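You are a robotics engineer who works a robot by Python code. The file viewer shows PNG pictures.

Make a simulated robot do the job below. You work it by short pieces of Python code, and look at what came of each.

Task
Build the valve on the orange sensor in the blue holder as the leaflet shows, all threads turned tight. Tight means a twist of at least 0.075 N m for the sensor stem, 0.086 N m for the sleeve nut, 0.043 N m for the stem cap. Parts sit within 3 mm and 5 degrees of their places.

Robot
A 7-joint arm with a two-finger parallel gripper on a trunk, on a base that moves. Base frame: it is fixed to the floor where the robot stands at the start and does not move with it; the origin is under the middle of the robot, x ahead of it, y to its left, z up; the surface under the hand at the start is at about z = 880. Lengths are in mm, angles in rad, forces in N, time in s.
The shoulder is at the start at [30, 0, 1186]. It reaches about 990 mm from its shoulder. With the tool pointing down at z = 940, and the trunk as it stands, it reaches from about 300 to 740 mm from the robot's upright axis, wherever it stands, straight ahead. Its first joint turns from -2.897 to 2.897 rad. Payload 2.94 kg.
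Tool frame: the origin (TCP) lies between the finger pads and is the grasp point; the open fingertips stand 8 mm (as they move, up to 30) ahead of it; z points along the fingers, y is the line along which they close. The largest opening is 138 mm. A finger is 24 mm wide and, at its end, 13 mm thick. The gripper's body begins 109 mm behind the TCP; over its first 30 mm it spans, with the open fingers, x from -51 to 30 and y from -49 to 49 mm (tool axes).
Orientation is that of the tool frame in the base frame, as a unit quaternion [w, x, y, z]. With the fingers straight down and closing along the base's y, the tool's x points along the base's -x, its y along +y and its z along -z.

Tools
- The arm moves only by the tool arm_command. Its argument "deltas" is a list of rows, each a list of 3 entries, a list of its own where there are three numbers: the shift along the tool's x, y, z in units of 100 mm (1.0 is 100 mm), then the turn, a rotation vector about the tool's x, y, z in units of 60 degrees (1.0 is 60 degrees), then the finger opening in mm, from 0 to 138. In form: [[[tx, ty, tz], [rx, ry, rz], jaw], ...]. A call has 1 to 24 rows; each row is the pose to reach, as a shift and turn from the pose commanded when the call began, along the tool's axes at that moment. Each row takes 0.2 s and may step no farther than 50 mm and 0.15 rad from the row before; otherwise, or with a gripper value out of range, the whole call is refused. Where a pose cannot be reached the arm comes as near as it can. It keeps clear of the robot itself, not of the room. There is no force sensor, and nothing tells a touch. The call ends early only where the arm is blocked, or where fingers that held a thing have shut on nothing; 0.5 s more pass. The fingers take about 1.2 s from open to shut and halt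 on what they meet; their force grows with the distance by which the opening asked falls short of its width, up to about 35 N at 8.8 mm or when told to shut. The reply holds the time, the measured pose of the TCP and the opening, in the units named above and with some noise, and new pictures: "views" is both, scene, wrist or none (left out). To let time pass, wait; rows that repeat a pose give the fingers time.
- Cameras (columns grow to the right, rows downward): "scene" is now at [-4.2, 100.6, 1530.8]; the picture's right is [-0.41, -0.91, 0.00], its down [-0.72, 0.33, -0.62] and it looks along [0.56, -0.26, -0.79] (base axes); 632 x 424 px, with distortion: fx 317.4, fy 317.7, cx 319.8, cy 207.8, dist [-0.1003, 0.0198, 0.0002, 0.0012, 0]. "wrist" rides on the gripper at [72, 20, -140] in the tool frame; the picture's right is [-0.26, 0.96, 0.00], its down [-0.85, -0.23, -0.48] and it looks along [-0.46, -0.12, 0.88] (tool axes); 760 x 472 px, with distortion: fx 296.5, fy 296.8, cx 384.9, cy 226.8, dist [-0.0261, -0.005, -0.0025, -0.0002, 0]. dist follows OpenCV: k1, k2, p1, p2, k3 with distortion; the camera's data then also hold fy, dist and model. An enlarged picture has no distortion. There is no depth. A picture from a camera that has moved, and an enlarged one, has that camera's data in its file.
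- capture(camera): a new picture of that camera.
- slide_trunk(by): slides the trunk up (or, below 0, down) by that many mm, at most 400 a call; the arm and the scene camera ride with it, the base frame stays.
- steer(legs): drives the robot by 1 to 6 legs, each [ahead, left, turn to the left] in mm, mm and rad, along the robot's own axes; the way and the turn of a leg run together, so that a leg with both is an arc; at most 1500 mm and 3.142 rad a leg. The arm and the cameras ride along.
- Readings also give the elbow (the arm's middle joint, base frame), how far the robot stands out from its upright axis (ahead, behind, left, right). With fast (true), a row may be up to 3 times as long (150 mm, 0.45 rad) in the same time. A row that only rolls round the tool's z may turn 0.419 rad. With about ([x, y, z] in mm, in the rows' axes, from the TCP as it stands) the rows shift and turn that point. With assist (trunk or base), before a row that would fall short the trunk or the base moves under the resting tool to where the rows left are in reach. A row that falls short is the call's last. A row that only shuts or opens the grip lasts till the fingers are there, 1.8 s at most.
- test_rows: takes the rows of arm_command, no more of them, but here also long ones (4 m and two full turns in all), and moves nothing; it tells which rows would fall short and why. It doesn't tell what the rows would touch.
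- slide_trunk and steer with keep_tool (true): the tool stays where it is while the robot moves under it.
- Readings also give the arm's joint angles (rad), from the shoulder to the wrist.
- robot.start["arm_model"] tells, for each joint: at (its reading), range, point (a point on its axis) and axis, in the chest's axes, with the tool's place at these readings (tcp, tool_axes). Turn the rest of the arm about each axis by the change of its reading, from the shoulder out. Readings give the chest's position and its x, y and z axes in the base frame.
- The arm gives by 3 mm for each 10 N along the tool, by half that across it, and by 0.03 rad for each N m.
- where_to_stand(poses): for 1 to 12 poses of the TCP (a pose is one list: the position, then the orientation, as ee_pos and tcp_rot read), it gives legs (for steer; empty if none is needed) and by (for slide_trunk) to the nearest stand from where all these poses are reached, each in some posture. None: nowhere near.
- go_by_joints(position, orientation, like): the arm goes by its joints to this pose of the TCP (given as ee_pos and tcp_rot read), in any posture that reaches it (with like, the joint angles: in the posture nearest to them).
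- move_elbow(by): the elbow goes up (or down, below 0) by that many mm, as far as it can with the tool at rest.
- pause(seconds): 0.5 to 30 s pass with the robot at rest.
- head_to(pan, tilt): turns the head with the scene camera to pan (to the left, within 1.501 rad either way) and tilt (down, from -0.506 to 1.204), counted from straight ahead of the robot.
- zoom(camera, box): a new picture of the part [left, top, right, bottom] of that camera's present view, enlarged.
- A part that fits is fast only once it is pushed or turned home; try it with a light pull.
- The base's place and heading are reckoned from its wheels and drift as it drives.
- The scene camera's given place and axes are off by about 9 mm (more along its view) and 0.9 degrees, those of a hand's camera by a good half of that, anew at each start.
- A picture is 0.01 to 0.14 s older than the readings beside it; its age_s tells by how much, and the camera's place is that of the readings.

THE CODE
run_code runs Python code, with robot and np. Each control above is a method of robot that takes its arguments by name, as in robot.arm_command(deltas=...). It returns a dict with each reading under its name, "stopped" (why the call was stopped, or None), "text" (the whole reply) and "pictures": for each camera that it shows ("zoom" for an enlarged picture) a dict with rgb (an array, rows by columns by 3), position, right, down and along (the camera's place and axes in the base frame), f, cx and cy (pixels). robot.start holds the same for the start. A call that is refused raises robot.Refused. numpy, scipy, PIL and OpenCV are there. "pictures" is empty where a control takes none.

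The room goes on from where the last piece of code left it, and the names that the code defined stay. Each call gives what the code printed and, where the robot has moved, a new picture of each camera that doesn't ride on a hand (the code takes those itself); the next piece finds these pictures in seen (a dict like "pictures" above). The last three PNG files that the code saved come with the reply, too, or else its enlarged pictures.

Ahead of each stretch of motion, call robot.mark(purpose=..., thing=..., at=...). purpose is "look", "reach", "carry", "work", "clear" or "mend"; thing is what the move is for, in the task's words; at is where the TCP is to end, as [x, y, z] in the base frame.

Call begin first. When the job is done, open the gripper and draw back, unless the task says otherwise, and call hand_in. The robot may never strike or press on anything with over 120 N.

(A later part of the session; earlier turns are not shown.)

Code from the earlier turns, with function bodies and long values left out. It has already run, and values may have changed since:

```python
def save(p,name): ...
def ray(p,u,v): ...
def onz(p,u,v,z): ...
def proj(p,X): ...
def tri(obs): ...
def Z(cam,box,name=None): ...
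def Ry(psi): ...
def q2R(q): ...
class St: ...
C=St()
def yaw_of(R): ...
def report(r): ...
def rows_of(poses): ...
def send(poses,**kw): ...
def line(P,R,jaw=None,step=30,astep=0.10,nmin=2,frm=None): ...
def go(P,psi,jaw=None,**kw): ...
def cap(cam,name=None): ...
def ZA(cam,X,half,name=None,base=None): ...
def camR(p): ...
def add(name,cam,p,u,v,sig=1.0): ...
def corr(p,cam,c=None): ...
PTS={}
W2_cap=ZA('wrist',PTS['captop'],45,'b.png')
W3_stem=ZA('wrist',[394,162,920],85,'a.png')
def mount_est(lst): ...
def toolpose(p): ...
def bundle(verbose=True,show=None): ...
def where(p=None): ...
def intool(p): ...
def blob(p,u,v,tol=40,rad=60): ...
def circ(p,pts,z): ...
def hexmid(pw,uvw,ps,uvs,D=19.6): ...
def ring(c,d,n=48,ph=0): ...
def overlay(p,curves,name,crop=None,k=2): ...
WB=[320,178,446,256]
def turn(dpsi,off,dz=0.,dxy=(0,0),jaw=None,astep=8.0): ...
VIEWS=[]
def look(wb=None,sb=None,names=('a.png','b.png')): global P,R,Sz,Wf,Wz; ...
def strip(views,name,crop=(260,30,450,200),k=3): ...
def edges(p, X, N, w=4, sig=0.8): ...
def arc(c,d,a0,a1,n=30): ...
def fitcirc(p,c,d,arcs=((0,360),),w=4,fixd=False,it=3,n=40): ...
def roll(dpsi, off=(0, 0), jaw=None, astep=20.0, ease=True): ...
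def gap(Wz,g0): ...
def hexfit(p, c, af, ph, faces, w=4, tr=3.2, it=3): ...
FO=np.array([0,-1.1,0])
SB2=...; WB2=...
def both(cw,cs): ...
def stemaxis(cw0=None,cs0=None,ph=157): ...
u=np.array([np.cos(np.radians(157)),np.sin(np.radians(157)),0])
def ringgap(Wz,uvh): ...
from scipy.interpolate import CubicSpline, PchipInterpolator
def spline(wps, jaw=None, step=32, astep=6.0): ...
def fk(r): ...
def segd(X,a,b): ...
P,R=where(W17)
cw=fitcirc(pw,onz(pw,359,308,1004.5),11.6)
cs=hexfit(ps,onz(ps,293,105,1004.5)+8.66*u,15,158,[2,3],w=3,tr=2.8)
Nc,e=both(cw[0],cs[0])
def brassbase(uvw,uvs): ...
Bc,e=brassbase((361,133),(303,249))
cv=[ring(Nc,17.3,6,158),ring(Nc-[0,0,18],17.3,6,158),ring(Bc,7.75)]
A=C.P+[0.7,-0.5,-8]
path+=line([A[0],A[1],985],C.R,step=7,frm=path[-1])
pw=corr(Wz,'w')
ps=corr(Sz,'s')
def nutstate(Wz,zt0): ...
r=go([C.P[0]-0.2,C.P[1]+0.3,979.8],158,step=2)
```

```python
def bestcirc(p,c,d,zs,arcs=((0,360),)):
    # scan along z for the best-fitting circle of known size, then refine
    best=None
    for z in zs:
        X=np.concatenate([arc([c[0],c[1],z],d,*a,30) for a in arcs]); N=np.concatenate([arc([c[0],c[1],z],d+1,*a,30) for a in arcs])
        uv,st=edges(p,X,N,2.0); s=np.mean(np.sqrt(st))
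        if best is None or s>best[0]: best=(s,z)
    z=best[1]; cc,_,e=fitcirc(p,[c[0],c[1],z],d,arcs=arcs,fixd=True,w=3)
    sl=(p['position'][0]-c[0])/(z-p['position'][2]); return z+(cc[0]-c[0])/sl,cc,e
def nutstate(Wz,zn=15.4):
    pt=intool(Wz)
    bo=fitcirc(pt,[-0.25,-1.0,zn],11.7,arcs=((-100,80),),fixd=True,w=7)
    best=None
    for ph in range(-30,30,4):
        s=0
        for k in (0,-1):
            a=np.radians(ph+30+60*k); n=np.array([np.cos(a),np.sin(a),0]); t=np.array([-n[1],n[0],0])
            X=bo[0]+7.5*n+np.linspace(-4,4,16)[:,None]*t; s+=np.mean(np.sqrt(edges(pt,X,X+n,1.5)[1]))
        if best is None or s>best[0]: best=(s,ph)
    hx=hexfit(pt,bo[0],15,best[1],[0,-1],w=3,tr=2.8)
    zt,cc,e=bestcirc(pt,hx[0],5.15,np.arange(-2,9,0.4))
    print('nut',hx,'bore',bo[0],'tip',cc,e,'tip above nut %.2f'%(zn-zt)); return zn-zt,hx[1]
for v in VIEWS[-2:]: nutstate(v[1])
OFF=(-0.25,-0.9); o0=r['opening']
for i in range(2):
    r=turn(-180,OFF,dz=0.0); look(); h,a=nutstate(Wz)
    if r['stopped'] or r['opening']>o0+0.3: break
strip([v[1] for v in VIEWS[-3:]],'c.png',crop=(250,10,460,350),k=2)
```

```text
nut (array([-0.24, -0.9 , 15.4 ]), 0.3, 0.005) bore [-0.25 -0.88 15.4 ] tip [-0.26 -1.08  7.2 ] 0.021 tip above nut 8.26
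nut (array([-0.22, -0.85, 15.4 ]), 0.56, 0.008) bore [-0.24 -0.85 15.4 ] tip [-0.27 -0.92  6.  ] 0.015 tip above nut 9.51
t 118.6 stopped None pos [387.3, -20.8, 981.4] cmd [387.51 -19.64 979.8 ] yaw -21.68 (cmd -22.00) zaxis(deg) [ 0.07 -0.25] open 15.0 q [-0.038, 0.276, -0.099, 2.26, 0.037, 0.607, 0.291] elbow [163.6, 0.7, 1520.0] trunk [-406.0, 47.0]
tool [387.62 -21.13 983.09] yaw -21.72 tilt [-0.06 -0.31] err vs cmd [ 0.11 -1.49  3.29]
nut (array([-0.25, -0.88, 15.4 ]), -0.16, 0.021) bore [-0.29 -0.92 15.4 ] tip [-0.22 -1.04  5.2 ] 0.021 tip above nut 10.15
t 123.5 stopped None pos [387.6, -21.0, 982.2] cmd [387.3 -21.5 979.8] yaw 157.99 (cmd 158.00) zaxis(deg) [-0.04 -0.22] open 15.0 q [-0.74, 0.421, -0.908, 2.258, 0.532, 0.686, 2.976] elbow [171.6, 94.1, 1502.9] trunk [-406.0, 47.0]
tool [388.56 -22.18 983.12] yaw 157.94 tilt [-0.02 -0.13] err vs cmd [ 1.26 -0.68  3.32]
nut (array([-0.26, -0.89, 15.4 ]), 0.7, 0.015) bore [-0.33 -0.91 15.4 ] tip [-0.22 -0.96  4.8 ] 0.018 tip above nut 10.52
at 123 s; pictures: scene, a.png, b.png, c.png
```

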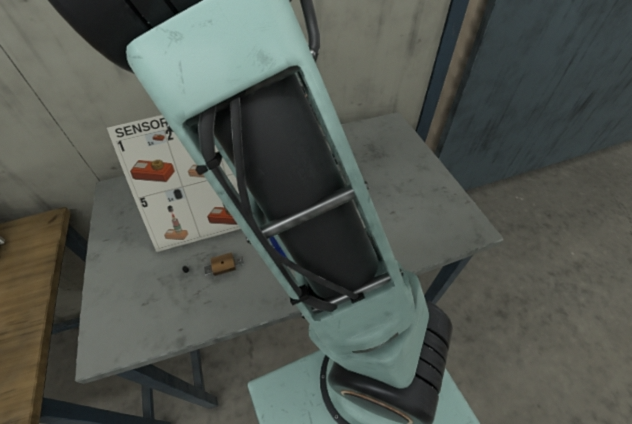

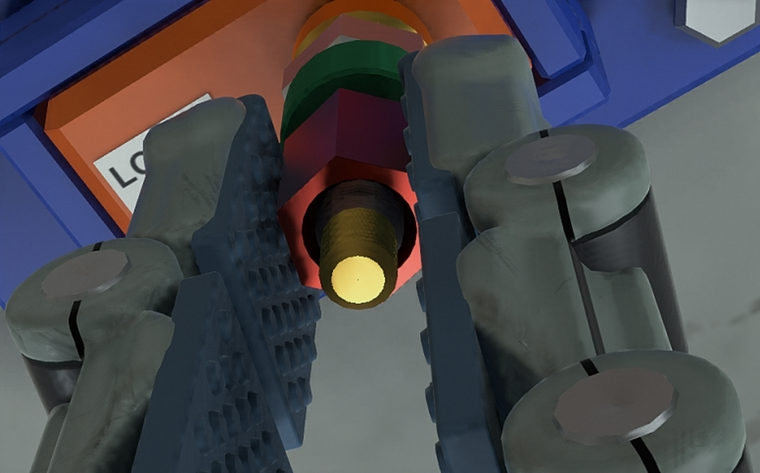

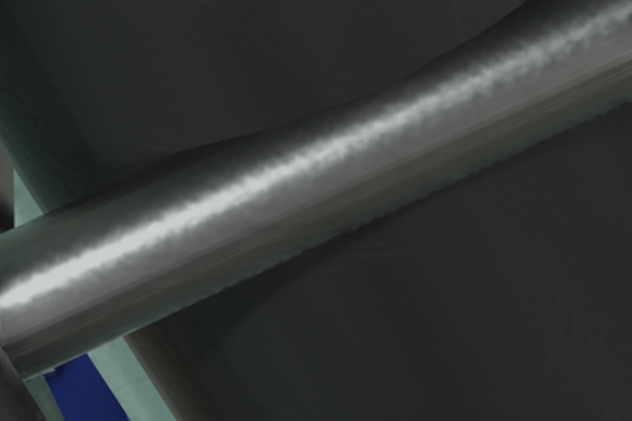

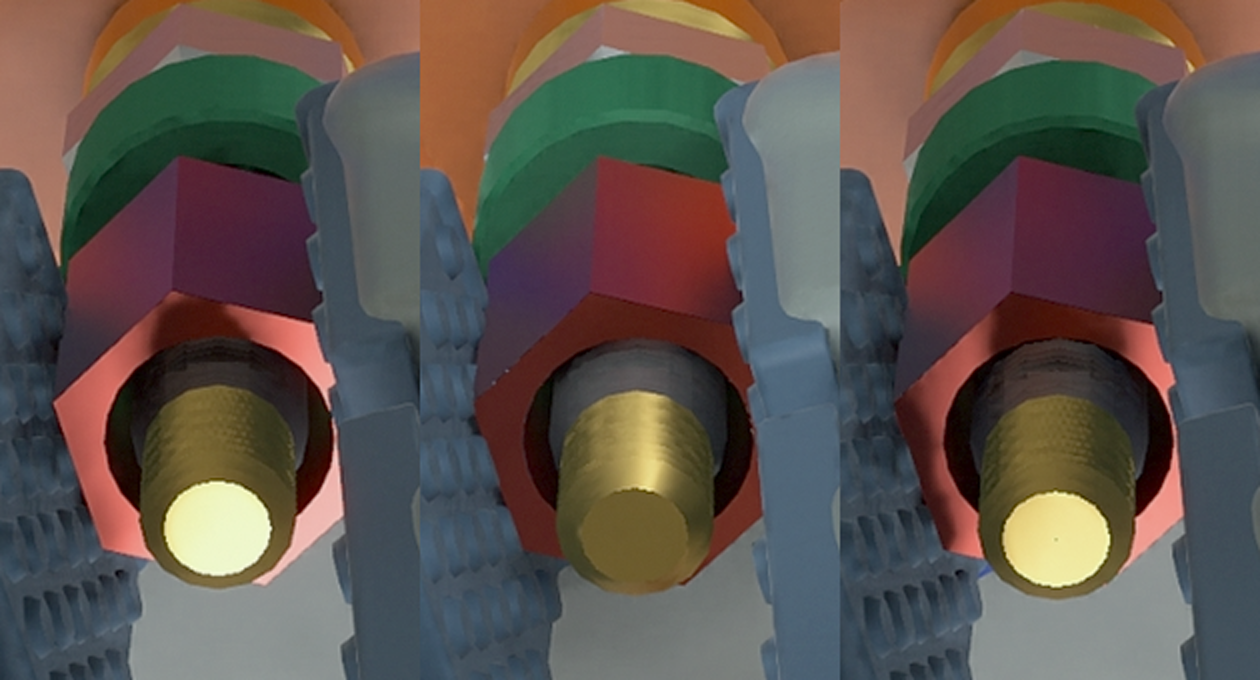

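```python
zc=981.6
for k in range(2):
    r=send([(np.array([C.P[0],C.P[1],zc]),C.R,27)]); r=roll(360,OFF); r=send([(C.P,C.R,9)]); o0=r['opening']
    if not 14<o0<15.6: break
    r=roll(-360,OFF,astep=16); look(); zc-=1.0
    pt=intool(Wz); zn,cc,e=bestcirc(pt,[-0.25,-0.9],11.7,np.arange(12,19,0.5),arcs=((-100,80),)); print(zn,cc,e)
    h,a=nutstate(Wz,zn)
    if r['stopped'] or r['opening']>o0+0.3: break
strip([v[1] for v in VIEWS[-3:]],'c.png',crop=(250,10,460,350),k=2)
```

```text
t 124.2 stopped None pos [387.0, -22.1, 981.8] cmd [387.3 -21.5 981.6] yaw 157.85 (cmd 158.00) zaxis(deg) [-0.02 -0.11] open 27.7 q [-0.768, 0.435, -0.942, 2.262, 0.56, 0.695, 2.95] elbow [169.6, 98.7, 1504.2] trunk [-406.0, 47.0]
t 128.4 stopped None pos [387.3, -21.9, 981.9] cmd [387.3 -21.5 981.6] yaw 158.21 (cmd 158.00) zaxis(deg) [-0.16 -0.2 ] open 27.7 q [0.421, 0.298, 0.401, 2.262, -0.208, 0.614, -2.625] elbow [160.4, -46.4, 1521.0] trunk [-406.0, 47.0]
t 129.5 stopped None pos [387.3, -21.8, 981.9] cmd [387.3 -21.5 981.6] yaw 158.10 (cmd 158.00) zaxis(deg) [-0.29 -0.29] open 15.3 q [0.421, 0.298, 0.401, 2.262, -0.208, 0.616, -2.625] elbow [160.4, -46.4, 1521.0] trunk [-406.0, 47.0]
t 134.8 stopped None pos [386.7, -21.8, 981.1] cmd [387.3 -21.5 981.6] yaw 157.63 (cmd 158.00) zaxis(deg) [0.13 0.09] open 15.3 q [-0.82, 0.469, -1.012, 2.264, 0.627, 0.717, 2.89] elbow [171.7, 111.3, 1499.8] trunk [-406.0, 47.0]
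tool [386.43 -21.13 981.08] yaw 157.70 tilt [0.05 0.16] err vs cmd [-0.87  0.37 -0.52]
17.30230567913033 [-0.11 -1.06 17.  ] 0.012
nut (array([-0.21, -1.08, 17.3 ]), 0.15, 0.016) bore [-0.24 -1.1  17.3 ] tip [-0.2  -1.09  5.6 ] 0.016 tip above nut 11.69
t 135.7 stopped None pos [386.8, -21.5, 981.0] cmd [387.3 -21.5 980.6] yaw 157.85 (cmd 158.00) zaxis(deg) [0.02 0.11] open 26.4 q [-0.845, 0.489, -1.045, 2.264, 0.658, 0.73, 2.862] elbow [174.1, 116.6, 1495.0] trunk [-406.0, 47.0]
t 140.0 stopped None pos [387.0, -21.7, 980.9] cmd [387.3 -21.5 980.6] yaw 158.10 (cmd 158.00) zaxis(deg) [ 0.07 -0.25] open 26.4 q [0.353, 0.293, 0.326, 2.264, -0.169, 0.606, -2.66] elbow [157.7, -34.5, 1522.7] trunk [-406.0, 47.0]
t 141.0 stopped None pos [387.1, -21.7, 980.8] cmd [387.3 -21.5 980.6] yaw 158.10 (cmd 158.00) zaxis(deg) [ 0.07 -0.25] open 15.2 q [0.353, 0.293, 0.325, 2.264, -0.169, 0.606, -2.66] elbow [161.9, -37.1, 1521.6] trunk [-406.0, 47.0]
t 146.5 stopped None pos [386.8, -21.6, 980.6] cmd [387.3 -21.5 980.6] yaw 157.99 (cmd 158.00) zaxis(deg) [ 0.09 -0.13] open 15.2 q [-0.867, 0.504, -1.07, 2.264, 0.677, 0.738, 2.845] elbow [177.7, 121.7, 1492.6] trunk [-406.0, 47.0]
tool [388.34 -20.59 980.28] yaw 158.01 tilt [ 0.07 -0.06] err vs cmd [ 1.04  0.91 -0.32]
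15.772916935544858 [-0.12 -0.86 15.5 ] 0.015
nut (array([-0.23, -0.88, 15.77]), 0.64, 0.017) bore [-0.24 -0.9  15.77] tip [-0.17 -0.95  3.2 ] 0.013 tip above nut 12.47
at 146 s; pictures: scene, a.png, b.png, c.png
```

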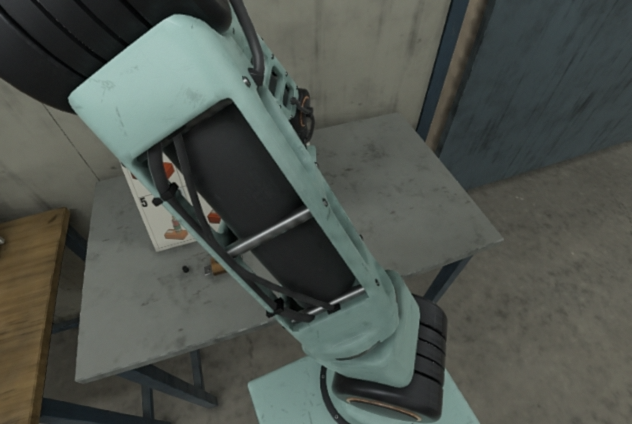

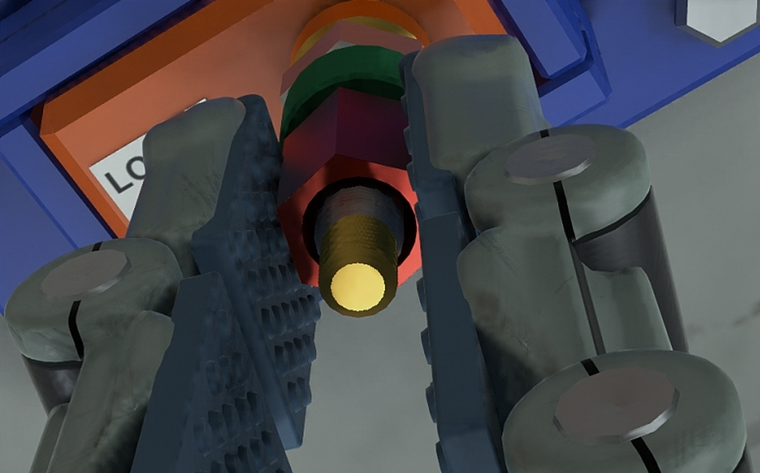

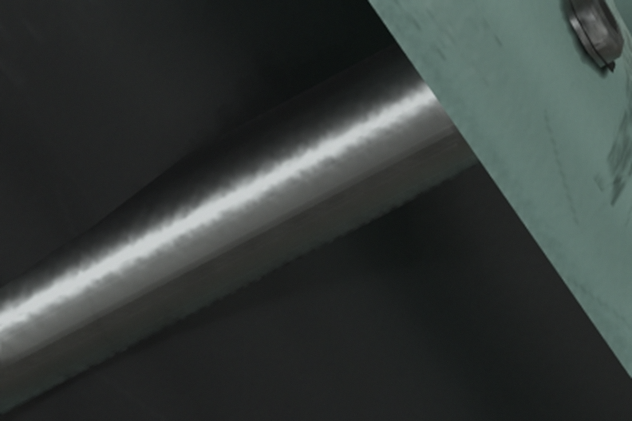

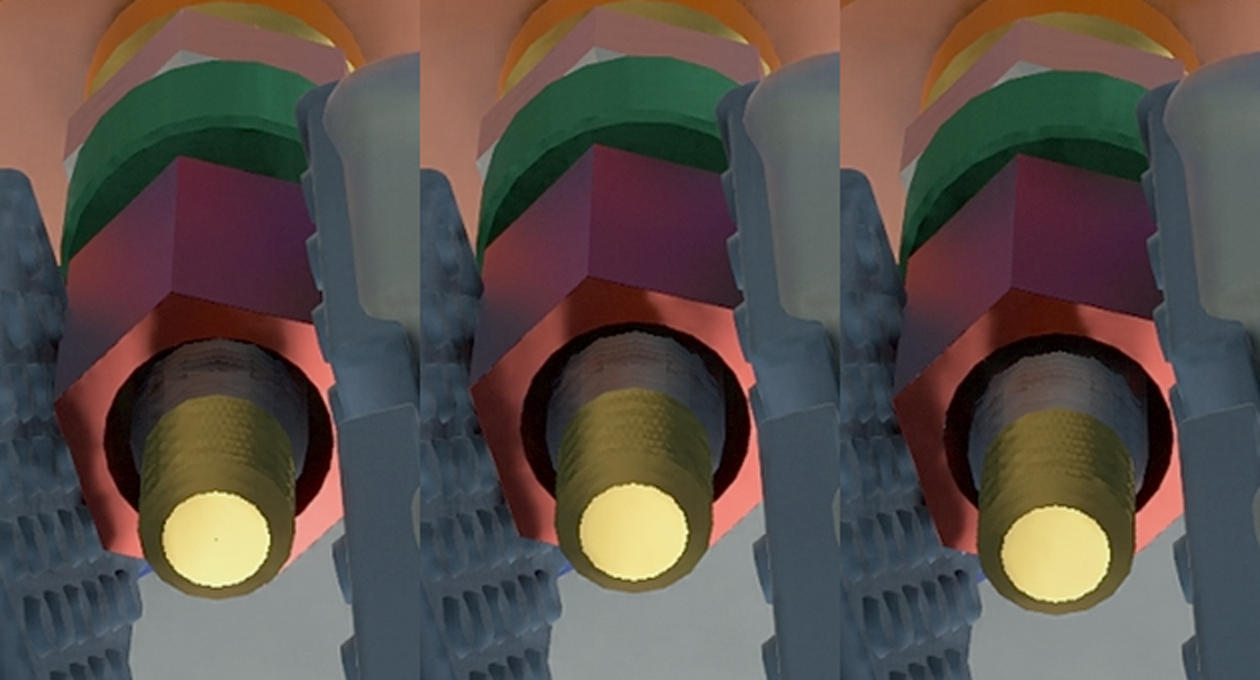

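```python
def nutlook():
    look(); pt=intool(Wz); zn,cc,e=bestcirc(pt,[-0.25,-0.9],11.7,np.arange(12,19,0.5),arcs=((-100,80),)); return nutstate(Wz,zn)
r=send([(np.array([C.P[0],C.P[1],979.6]),C.R,27)]); r=roll(390,OFF); r=roll(30,OFF); r=send([(C.P,C.R,9)]); o0=r['opening']
tot=0
if 14<o0<15.6:
  for d in (200,130,45,45):
    r=roll(-d,OFF,astep=15 if d>50 else 9); tot+=d; h,a=nutlook()
    if r['stopped'] or r['opening']>o0+0.3: break
print(tot)
strip([v[1] for v in VIEWS[-3:]],'c.png',crop=(250,10,460,350),k=2)
```

```text
t 147.1 stopped None pos [386.9, -21.3, 979.2] cmd [387.3 -21.5 979.6] yaw 157.85 (cmd 158.00) zaxis(deg) [-0.04 -0.23] open 26.2 q [-0.874, 0.518, -1.08, 2.265, 0.696, 0.742, 2.829] elbow [176.4, 127.7, 1490.6] trunk [-406.0, 47.0]
t 151.8 stopped None pos [387.7, -19.9, 979.1] cmd [387.78 -21.43 979.6 ] yaw -172.20 (cmd -172.00) zaxis(deg) [-0.1  -0.24] open 26.2 q [0.639, 0.347, 0.648, 2.26, -0.36, 0.632, -3.004] elbow [160.8, -74.0, 1515.9] trunk [-406.0, 47.0]
t 152.8 stopped None pos [387.9, -20.4, 979.3] cmd [388.16 -21.13 979.6 ] yaw -141.93 (cmd -142.00) zaxis(deg) [ 0.18 -0.18] open 26.2 q [1.131, 0.728, 1.309, 2.262, -0.948, 0.918, -3.011] elbow [169.1, -207.8, 1451.3] trunk [-406.0, 47.0]
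t 153.9 stopped None pos [389.8, -21.3, 978.9] cmd [388.16 -21.13 979.6 ] yaw -141.83 (cmd -142.00) zaxis(deg) [ 0.15 -0.07] open 15.4 q [1.127, 0.726, 1.307, 2.262, -0.946, 0.915, -3.011] elbow [166.1, -208.1, 1449.1] trunk [-406.0, 47.0]
t 157.3 stopped None pos [386.0, -20.0, 979.9] cmd [386.89 -19.79 979.6 ] yaw 17.72 (cmd 18.00) zaxis(deg) [-0.17 -0.37] open 15.4 q [0.539, 0.323, 0.539, 2.265, -0.293, 0.62, -0.094] elbow [162.5, -56.8, 1516.4] trunk [-406.0, 47.0]
tool [386.21 -20.94 980.03] yaw 17.89 tilt [-0.04 -0.35] err vs cmd [-0.68 -1.14  0.43]
nut (array([-0.35, -0.57, 15.15]), -37.08, 0.144) bore [-0.27 -0.78 15.15] tip [-0.31 -0.75  6.8 ] 0.131 tip above nut 8.26
t 159.8 stopped None pos [389.5, -20.3, 979.7] cmd [388.33 -20.68 979.6 ] yaw -112.17 (cmd -112.00) zaxis(deg) [-0.06  0.1 ] open 15.4 q [0.11, 0.286, 0.056, 2.258, -0.024, 0.602, 1.922] elbow [161.8, -12.6, 1521.9] trunk [-406.0, 47.0]
tool [389.31 -19.78 979.9 ] yaw -112.10 tilt [-0.21  0.07] err vs cmd [0.97 0.89 0.3 ]
nut (array([-0.33, -0.88, 15.27]), -31.73, 0.083) bore [-0.27 -0.92 15.27] tip [-0.13 -0.8   6.8 ] 0.13 tip above nut 8.06
t 161.3 stopped None pos [389.4, -20.7, 979.7] cmd [387.99 -21.3  979.6 ] yaw -156.93 (cmd -157.00) zaxis(deg) [-0.14  0.09] open 15.4 q [-0.003, 0.286, -0.068, 2.258, 0.037, 0.6, 2.646] elbow [163.2, -4.0, 1525.2] trunk [-406.0, 47.0]
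tool [388.3  -20.59 980.35] yaw -156.89 tilt [-0.13  0.08] err vs cmd [0.31 0.72 0.75]
nut (array([-0.44, -0.87, 15.35]), 25.16, 0.091) bore [-0.24 -0.5  15.35] tip [-0.74 -0.32 -2.  ] 0.076 tip above nut 17.91
t 162.8 stopped None pos [386.9, -20.9, 980.1] cmd [387.3 -21.5 979.6] yaw 158.10 (cmd 158.00) zaxis(deg) [-0.04 -0.22] open 17.3 q [-0.681, 0.398, -0.833, 2.262, 0.483, 0.661, 3.019] elbow [168.7, 82.5, 1509.1] trunk [-406.0, 47.0]
tool [388.55 -21.92 979.82] yaw 158.16 tilt [-0.12 -0.13] err vs cmd [ 1.25 -0.42  0.22]
nut (array([-0.22, -0.88, 14.58]), 24.81, 0.013) bore [-0.25 -0.86 14.58] tip [-0.11 -0.86  0.8 ] 0.016 tip above nut 13.57
420
at 163 s; pictures: scene, a.png, b.png, c.png
```

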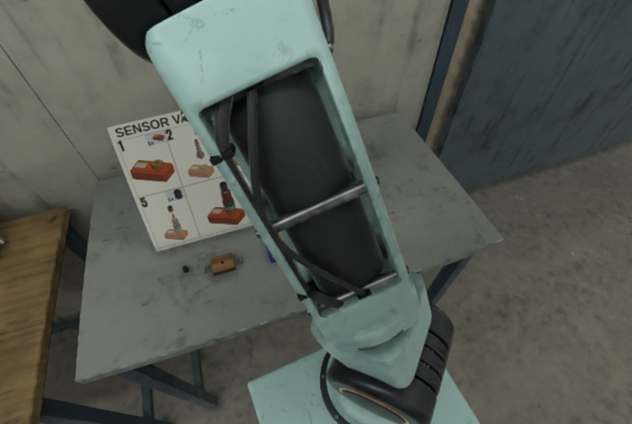

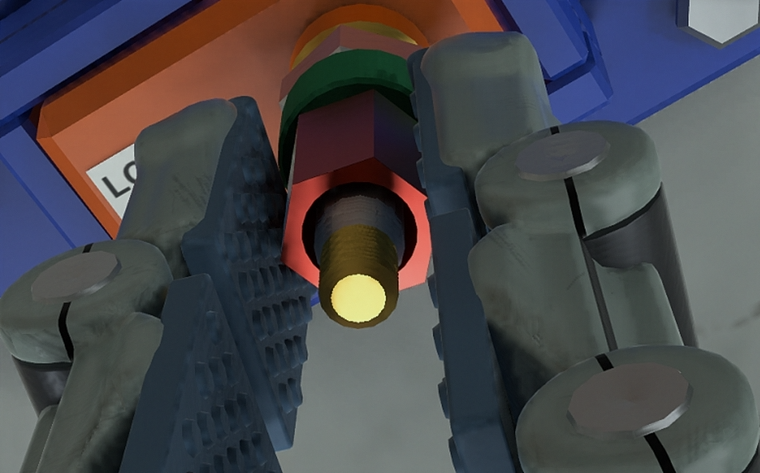

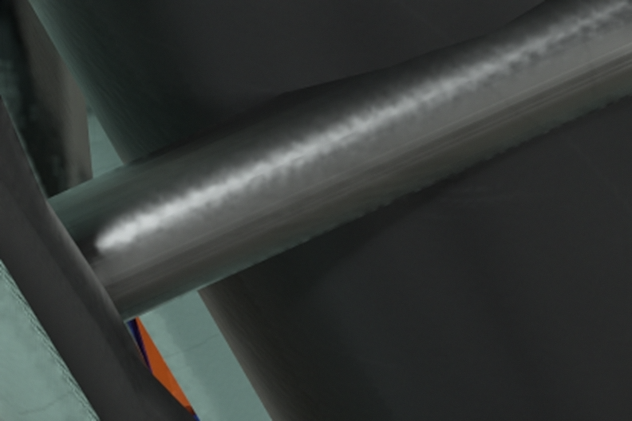

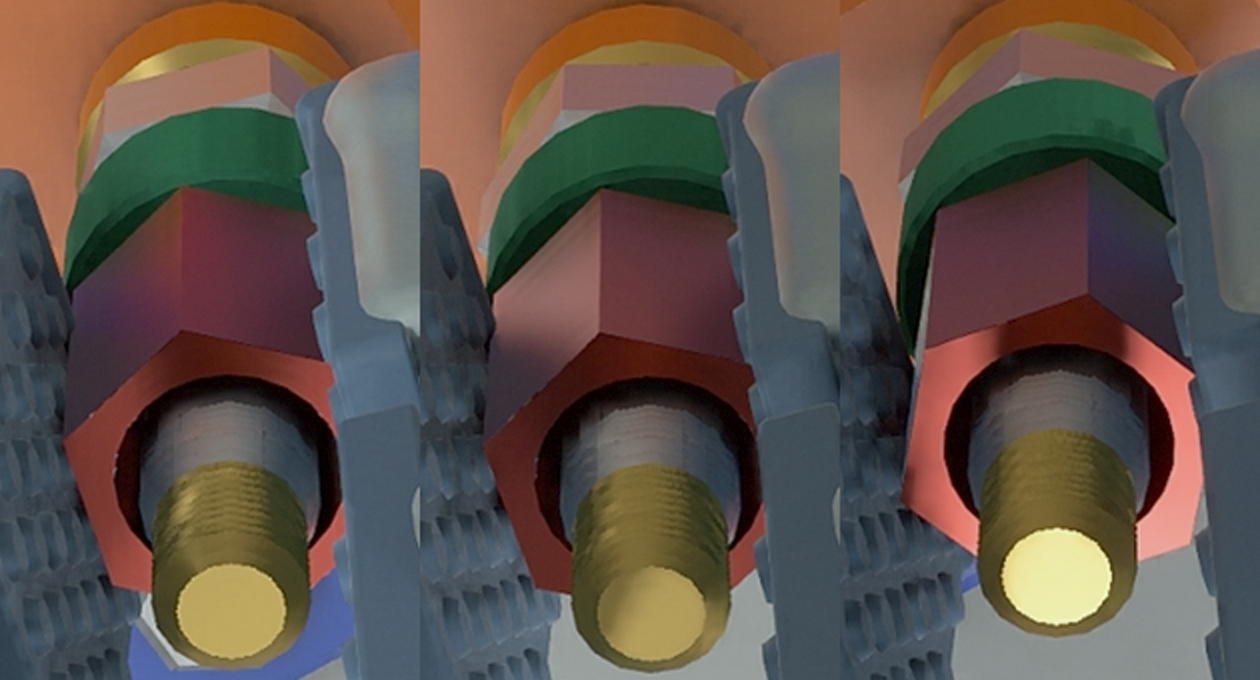

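```python
def spline2(wps,psi0,psi1,n,jaw,ts=None):
    Y=np.array([C.P]+list(wps),float)
    t=np.r_[0,np.cumsum(np.sqrt(np.linalg.norm(np.diff(Y,axis=0),axis=1)))] if ts is None else np.array(ts,float); f=PchipInterpolator(t/t[-1],Y)
    out=[]
    for i in range(1,n+1):
        x=i/n; s=0.6*x+0.4*(3*x*x-2*x**3); out.append((f(s),Ry(psi0+(psi1-psi0)*x),jaw))
    return out
robot.mark(purpose='clear',thing='sleeve nut',at=[387.3,-21.5,1016])
r=send([(C.P,C.R,30)]+spline2([[C.P[0],C.P[1],1016]],-202,-178,3,30))
W18=cap('wrist'); W18_z=Z('wrist',[320,145,446,223],'b.png')
print('cap seen at',proj(corr(W18,'w'),PTS['captop'])); W18_c=ZA('wrist',PTS['captop'],63,'c.png')
```

```text
t 164.4 stopped None pos [386.7, -21.1, 1015.9] cmd [ 387.3  -21.5 1016. ] yaw -178.17 (cmd -178.00) zaxis(deg) [ 0.23 -0.11] open 30.4 q [-0.747, 0.298, -0.897, 2.238, 0.346, 0.74, 2.721] elbow [142.0, 65.6, 1524.0] trunk [-406.0, 47.0]
cap seen at [[114.88 201.12]]
at 164 s; pictures: scene, b.png, c.png
```

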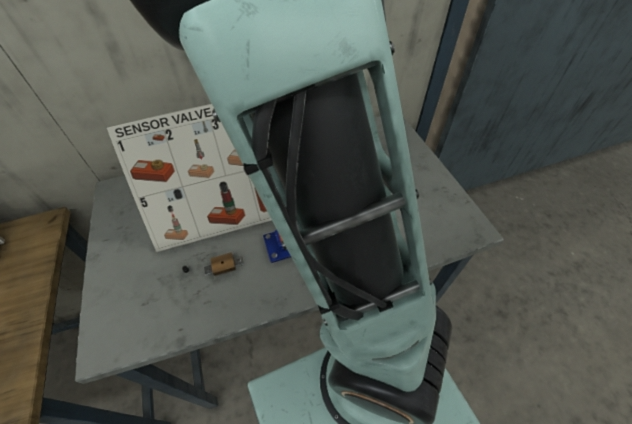

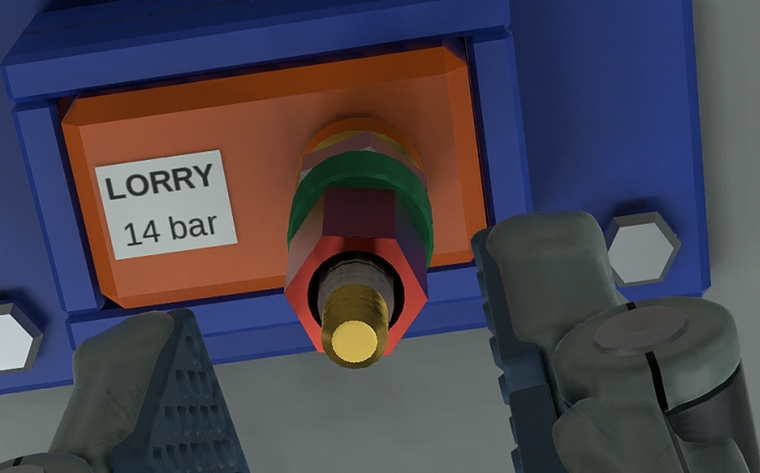

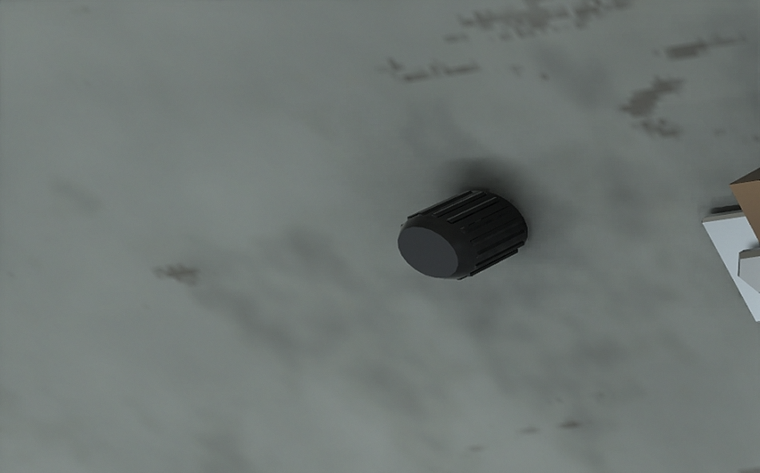

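```python
print(onz(corr(W18_c,'w'),428,252,892))
CP=np.array([417.5,246.5,892])
Pn=np.array([CP[0],CP[1],932])-Ry(-10)@FO
robot.mark(purpose='reach',thing='stem cap',at=[float(Pn[0]),float(Pn[1]),909])
r=send(spline2([[395,60,1010],[413,215,965],Pn],-178,-10,20,30))
look([320,160,446,238],[153,247,217,290])
W19_z=Wz; S19_z=Sz
```

```text
[417.88 243.96 892.  ]
t 168.8 stopped None pos [418.1, 246.5, 933.3] cmd [417.69 247.58 932.  ] yaw -9.87 (cmd -10.00) zaxis(deg) [-0.13 -0.22] open 30.4 q [-0.599, 0.586, -0.038, 1.925, 0.031, 0.635, 0.716] elbow [220.7, 126.6, 1465.1] trunk [-406.0, 47.0]
tool [418.95 247.46 933.02] yaw -9.87 tilt [-0.12 -0.27] err vs cmd [ 1.26 -0.12  1.02]
at 169 s; pictures: scene, a.png, b.png
```

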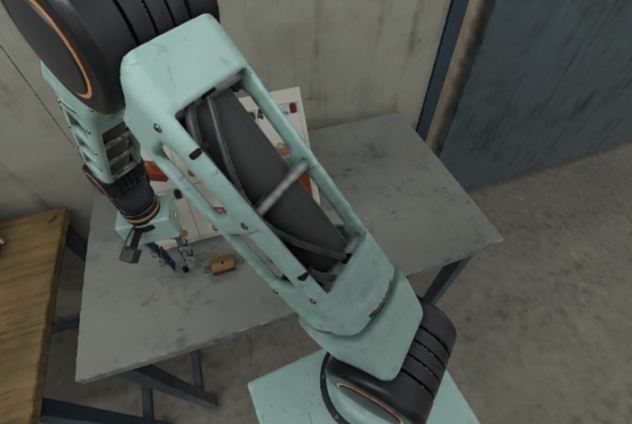

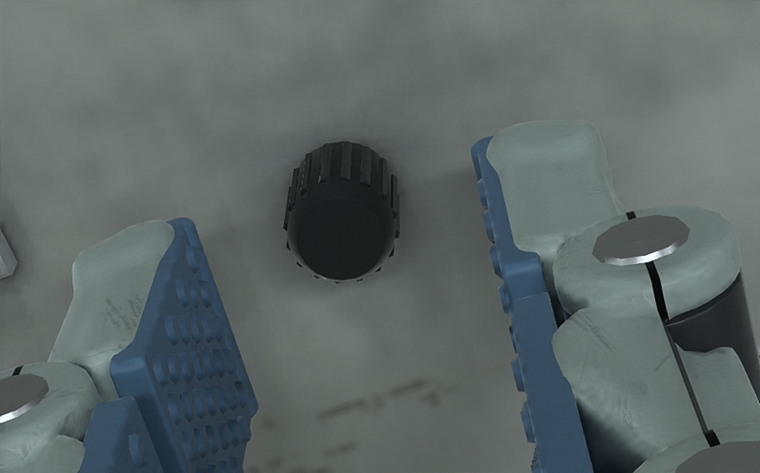

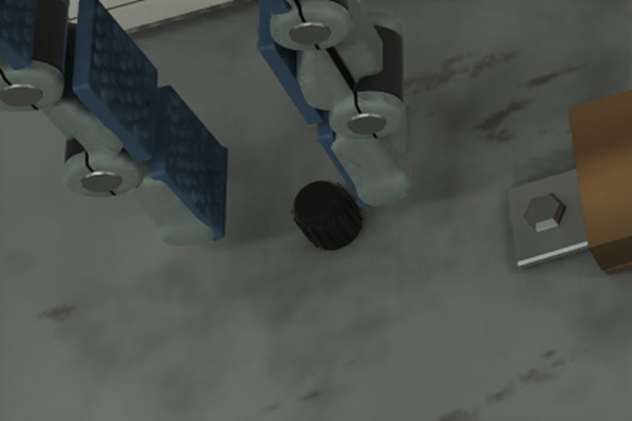

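```python
p=corr(W19_z,'w'); p2=corr(W2_cap,'w'); p18=corr(W18_c,'w'); p3=corr(W3_stem,'w')
X,e=tri([(p,340,241),(p2,383,243),(p18,428,252),(p3,18,428)]); print(X,e)
for zt in (876,877,878):
    cb=fitcirc(p,onz(p,343,141,zt)+6.2*np.array([0.9,-0.43,0]),12.4,arcs=((100,210),),w=4); print(zt,cb,R.T@(cb[0]-P))
for zt in (890,891,892):
    print(zt,onz(p,340,241,zt),R.T@(onz(p,340,241,zt)-P),'ribs',np.linalg.norm(onz(p,283,227,zt-3)-onz(p,400,219,zt-3)))
q=dict(p); q['rgb']=np.clip(p['rgb'].astype(float)*3,0,255).astype(np.uint8)
overlay(q,[ring(onz(p,340,241,891),9.3)],'a.png',[260,120,430,300],5)
```

```text
[417.51 244.77 893.02] [0.46053451356804026, 1.3579886684054996, 1.3591420198987743, 0.6064427722593214]
876 (array([418.35, 244.13, 876.  ]), 12.74, 0.038) [-0.05 -3.1  57.03]
877 (array([418.  , 244.32, 877.  ]), 12.68, 0.038) [ 0.33 -2.97 56.03]
878 (array([417.66, 244.51, 878.  ]), 12.61, 0.038) [ 0.7  -2.85 55.03]
890 [418.87 243.71 890.  ] [-0.62 -3.49 43.03] ribs 13.669873031276083
891 [418.5  243.92 891.  ] [-0.21 -3.35 42.03] ribs 13.599067289826415
892 [418.12 244.13 892.  ] [ 0.2  -3.22 41.03] ribs 13.528261548376681
at 169 s; pictures: a.png
```

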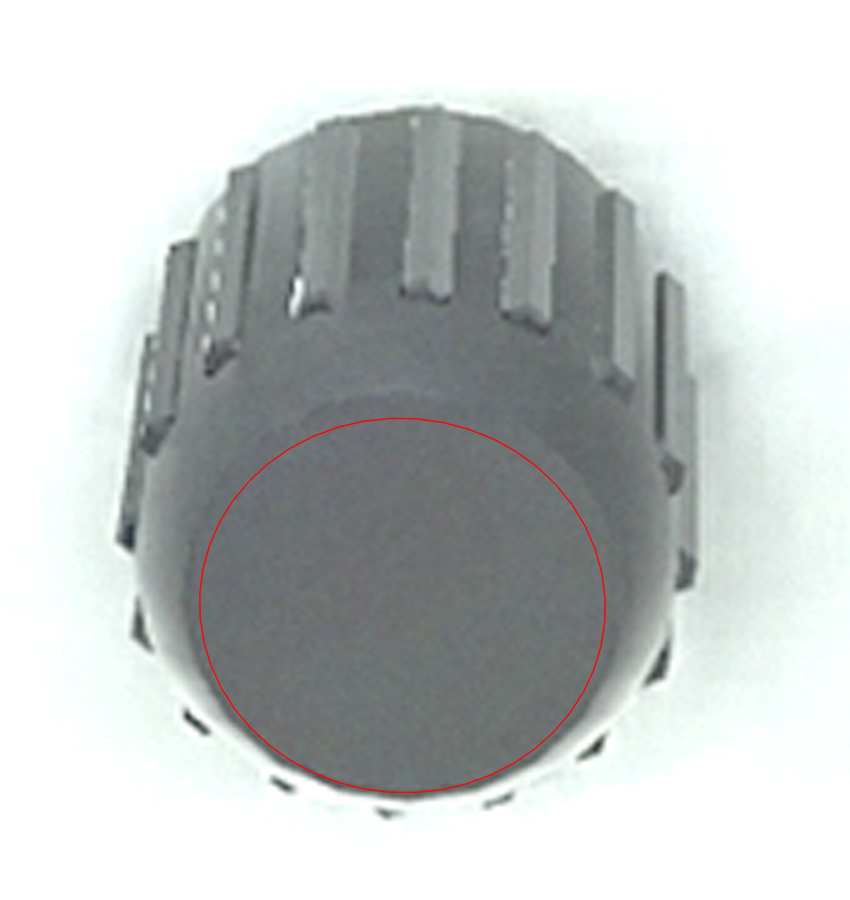

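```python
Pg=C.P+C.R@np.array([0.2,-2.15,0]); Pg[2]=909.3
r=send(line(Pg,C.R,24,step=7)+[(Pg,C.R,24),(Pg,C.R,8)])
W20=cap('wrist'); P,R=where(W20); W20_z=Z('wrist',WB,'a.png')
if 11<r['opening']<14.5 and not r['stopped']:
    robot.mark(purpose='carry',thing='stem cap',at=[387,-21,1002])
    r=send(spline2([Pg+[0,-2,40],[408,170,1000],[393,40,1021],[387.2,-21.5,1019]],-10,158,22,8))
    look(WB2,SB2,('b.png','c.png'))
```

```text
t 170.9 stopped None pos [416.8, 245.5, 909.1] cmd [417.12 245.5  909.3 ] yaw -9.87 (cmd -10.00) zaxis(deg) [0. 0.] open 12.8 q [-0.59, 0.632, -0.033, 1.937, 0.037, 0.574, 0.707] elbow [228.3, 132.7, 1458.9] trunk [-406.0, 47.0]
tool [417.41 245.17 909.5 ] yaw -9.86 tilt [ 0.07 -0.03] err vs cmd [ 0.29 -0.33  0.2 ]
t 175.8 stopped None pos [388.1, -20.8, 1019.8] cmd [ 387.2  -21.5 1019. ] yaw 157.85 (cmd 158.00) zaxis(deg) [ 0.09 -0.13] open 12.8 q [0.52, 0.216, 0.504, 2.236, -0.159, 0.721, -2.662] elbow [129.0, -38.7, 1531.7] trunk [-406.0, 47.0]
tool [ 387.86  -21.58 1019.08] yaw 157.87 tilt [ 0.16 -0.07] err vs cmd [ 0.66 -0.08  0.08]
at 176 s; pictures: scene, a.png, b.png, c.png
```

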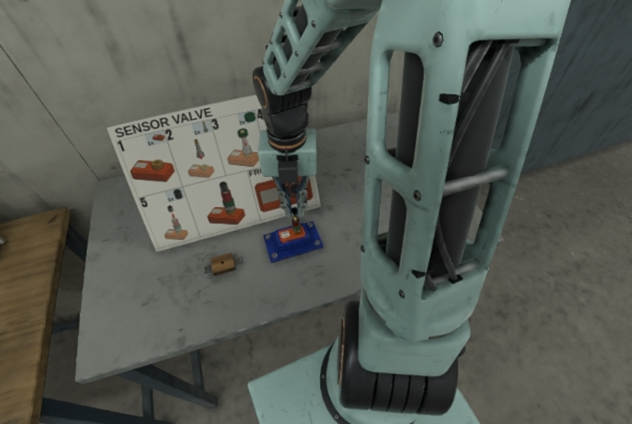

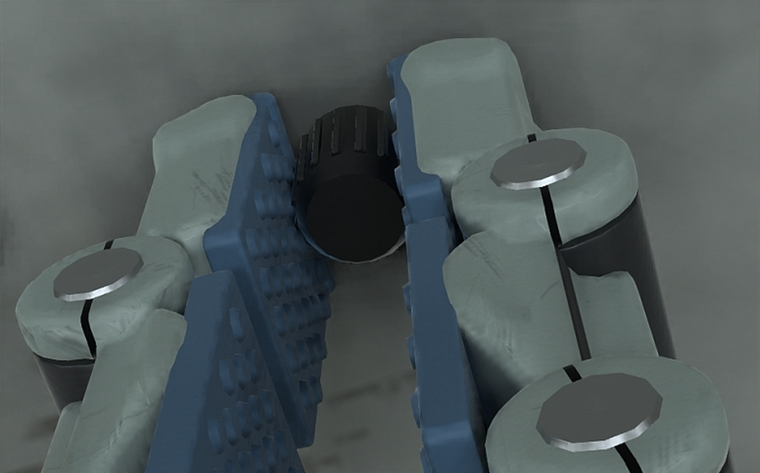

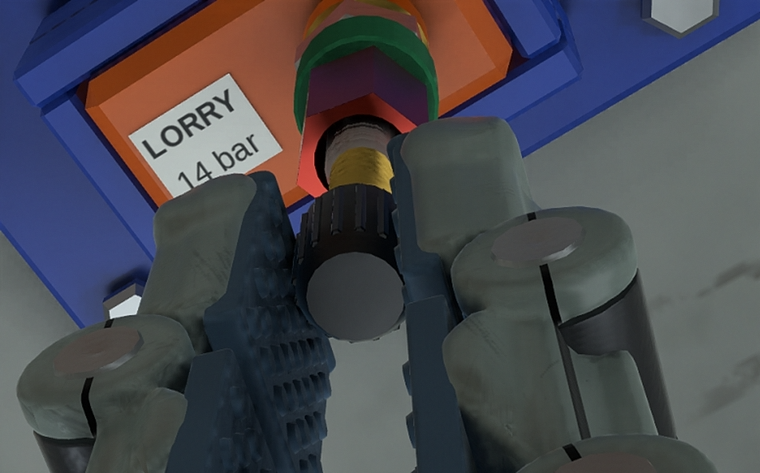

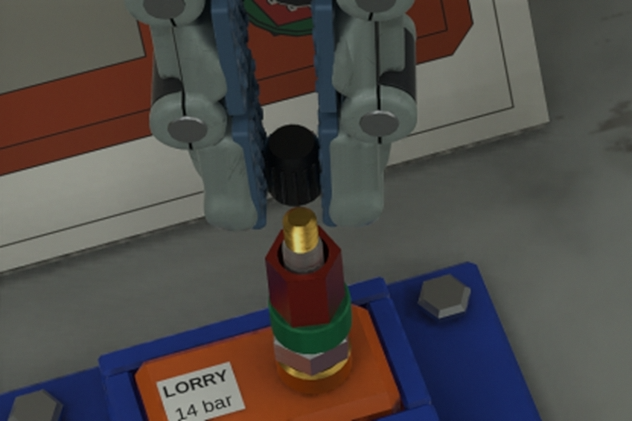

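```python
pw=corr(Wz,'w'); ps=corr(Sz,'s')
ct=fitcirc(pw,onz(pw,355,296,1001),9.7); print('cap top',ct)
cw=fitcirc(pw,ct[0]-[0,0,14],12.5,arcs=((-85,10),),fixd=True,w=5); cs=fitcirc(ps,onz(ps,296,205,987)-6.25*u,12.5,arcs=((110,215),),fixd=True,w=3); print(cw,cs)
Cc,e=both(cw[0],cs[0]); print('cap bottom',Cc,e,R.T@(Cc-P))
cs2=fitcirc(ps,onz(ps,292,123.5,1001)+4.9*u,ct[1],arcs=((-50,15),),fixd=True,w=3); print('cap top both',both(ct[0],cs2[0]))
Bc,e=brassbase((360,148),(302,251)); print('stem',Bc,e); print(Cc-Bc)
cv=[ring(Cc,12.5),ring(Cc+[0,0,14],9.7),ring(Bc,7.75)]
overlay(pw,cv,'a.png',[260,100,450,360],4);overlay(ps,cv,'b.png',[240,110,370,280],5)
```

```text
cap top (array([ 388.34,  -20.38, 1001.  ]), 10.1, 0.038)
(array([388.79, -20.75, 987.  ]), 12.5, 0.025) (array([388.59, -20.26, 987.  ]), 12.5, 0.033)
cap bottom [388.75 -20.5  986.66] 0.35 [ 0.31 -1.34 32.41]
cap top both (array([ 388.59,  -20.41, 1001.53]), 0.28)
(array([387.47, -20.32, 966.5 ]), 7.75, 0.018) (array([388.33, -20.22, 966.5 ]), 7.75, 0.033)
stem [387.76 -20.27 967.15] 0.46
[ 0.98 -0.22 19.51]
at 176 s; pictures: a.png, b.png
```

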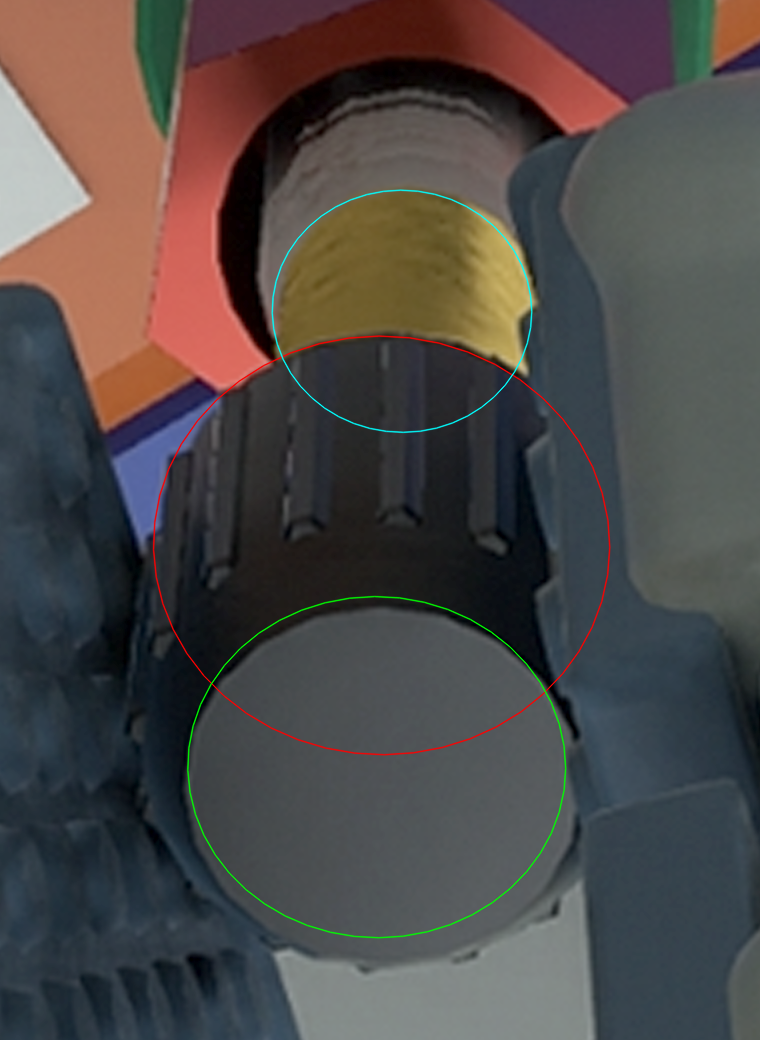

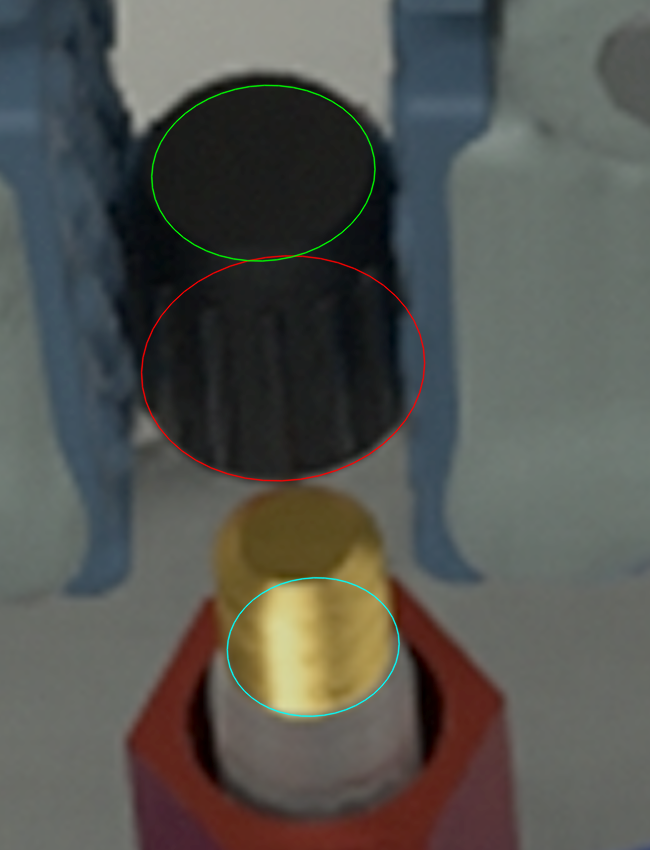

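```python
A=C.P+[-0.85,0.2,-7]
path=line(A,C.R,step=4); path+=line([A[0],A[1],1004.0],C.R,step=3,frm=path[-1])
r=send(path); look()
def capstate(Wz):
    pt=intool(Wz)
    ct=fitcirc(pt,[0.1,-1.2,32.4],12.5,arcs=((-60,25),),fixd=True,w=6)
    zr,cc,e=bestcirc(pt,[0.0,-1.2],19,np.arange(66,76,0.7),arcs=((-50,30),))
    print('cap',ct,'ring bottom z',zr,cc,e)
```

```text
t 177.1 stopped None pos [386.1, -21.7, 1004.5] cmd [ 386.35  -21.3  1004.  ] yaw 157.74 (cmd 158.00) zaxis(deg) [ 0.09 -0.13] open 12.8 q [0.51, 0.248, 0.492, 2.251, -0.188, 0.679, -2.635] elbow [144.1, -42.6, 1526.8] trunk [-406.0, 47.0]
tool [ 385.69  -19.85 1004.33] yaw 157.75 tilt [0.01 0.05] err vs cmd [-0.66  1.45  0.33]
at 177 s; pictures: scene, a.png, b.png
```

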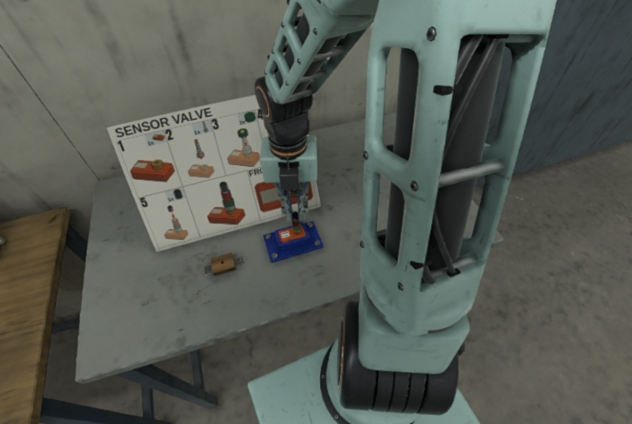

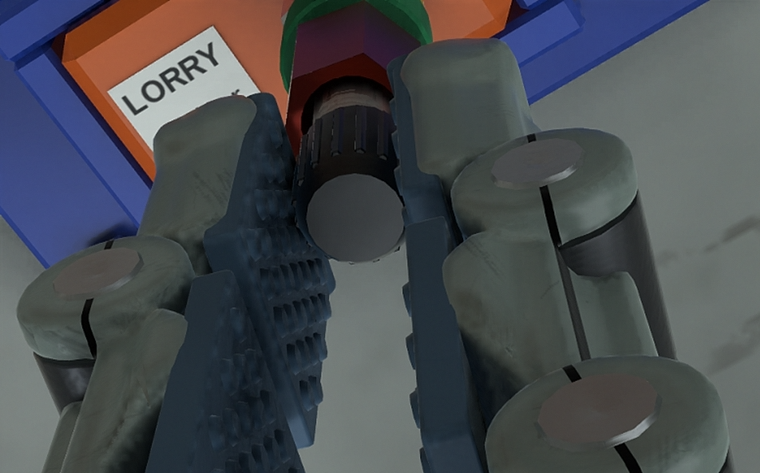

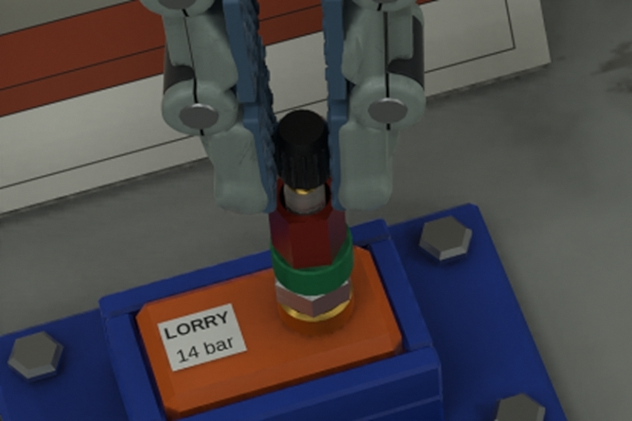

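```python
def bright(p,g=0.5):
    q=dict(p); q['rgb']=np.clip(255*(p['rgb']/255.)**g,0,255).astype(np.uint8); return q
def capstate(Wz,zc=32.4):
    pt=bright(intool(Wz))
    ct=fitcirc(pt,[0.1,-1.2,zc],12.5,arcs=((-25,45),),fixd=True,w=6)
    zr,cc,e=bestcirc(pt,ct[0],11.7,np.arange(34,45,0.6),arcs=((-35,50),))
    print('cap',ct,'nut top z %.2f'%zr,cc,e,'gap %.2f'%(zr-zc)); return zr-zc
capstate(Wz)
robot.mark(purpose='work',thing='stem cap',at=[386.4,-21.3,999])
r=go([C.P[0]+0.2,C.P[1],1001.0],158,step=2); look(WB2); capstate(Wz)
OFF=(0.1,-1.1)
r=roll(-180,OFF,astep=12); look(WB2); capstate(Wz)
strip([bright(v[1],0.8) for v in VIEWS[-2:]],'c.png',crop=(260,40,450,360),k=3)
```

```text
cap (array([ 0.34, -1.07, 32.4 ]), 12.5, 0.022) nut top z 33.54 [ 0.14 -1.21 34.  ] 0.036 gap 1.14
t 177.9 stopped None pos [386.3, -21.6, 1002.5] cmd [ 386.55  -21.3  1001.  ] yaw 157.74 (cmd 158.00) zaxis(deg) [ 0.09 -0.13] open 12.8 q [0.504, 0.257, 0.489, 2.253, -0.195, 0.668, -2.628] elbow [143.5, -44.7, 1528.4] trunk [-406.0, 47.0]
tool [ 386.46  -20.88 1001.88] yaw 157.79 tilt [ 0.09 -0.03] err vs cmd [-0.09  0.42  0.88]
cap (array([ 0.35, -1.15, 32.4 ]), 12.5, 0.016) nut top z 38.90 [ 0.39 -1.1  38.8 ] 0.015 gap 6.50
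t 181.5 stopped None pos [387.7, -20.7, 1000.7] cmd [ 387.56  -19.34 1001.  ] yaw -22.15 (cmd -22.00) zaxis(deg) [ 0.18 -0.27] open 12.8 q [0.0, 0.232, -0.058, 2.25, 0.014, 0.658, 0.323] elbow [143.9, -0.9, 1529.6] trunk [-406.0, 47.0]
tool [ 387.86  -20.59 1000.76] yaw -22.15 tilt [ 0.1  -0.44] err vs cmd [ 0.3  -1.26 -0.24]
cap (array([ 0.35, -1.19, 32.4 ]), 12.5, 0.046) nut top z 38.26 [ 0.37 -1.09 38.2 ] 0.012 gap 5.86
at 182 s; pictures: scene, a.png, b.png, c.png
```

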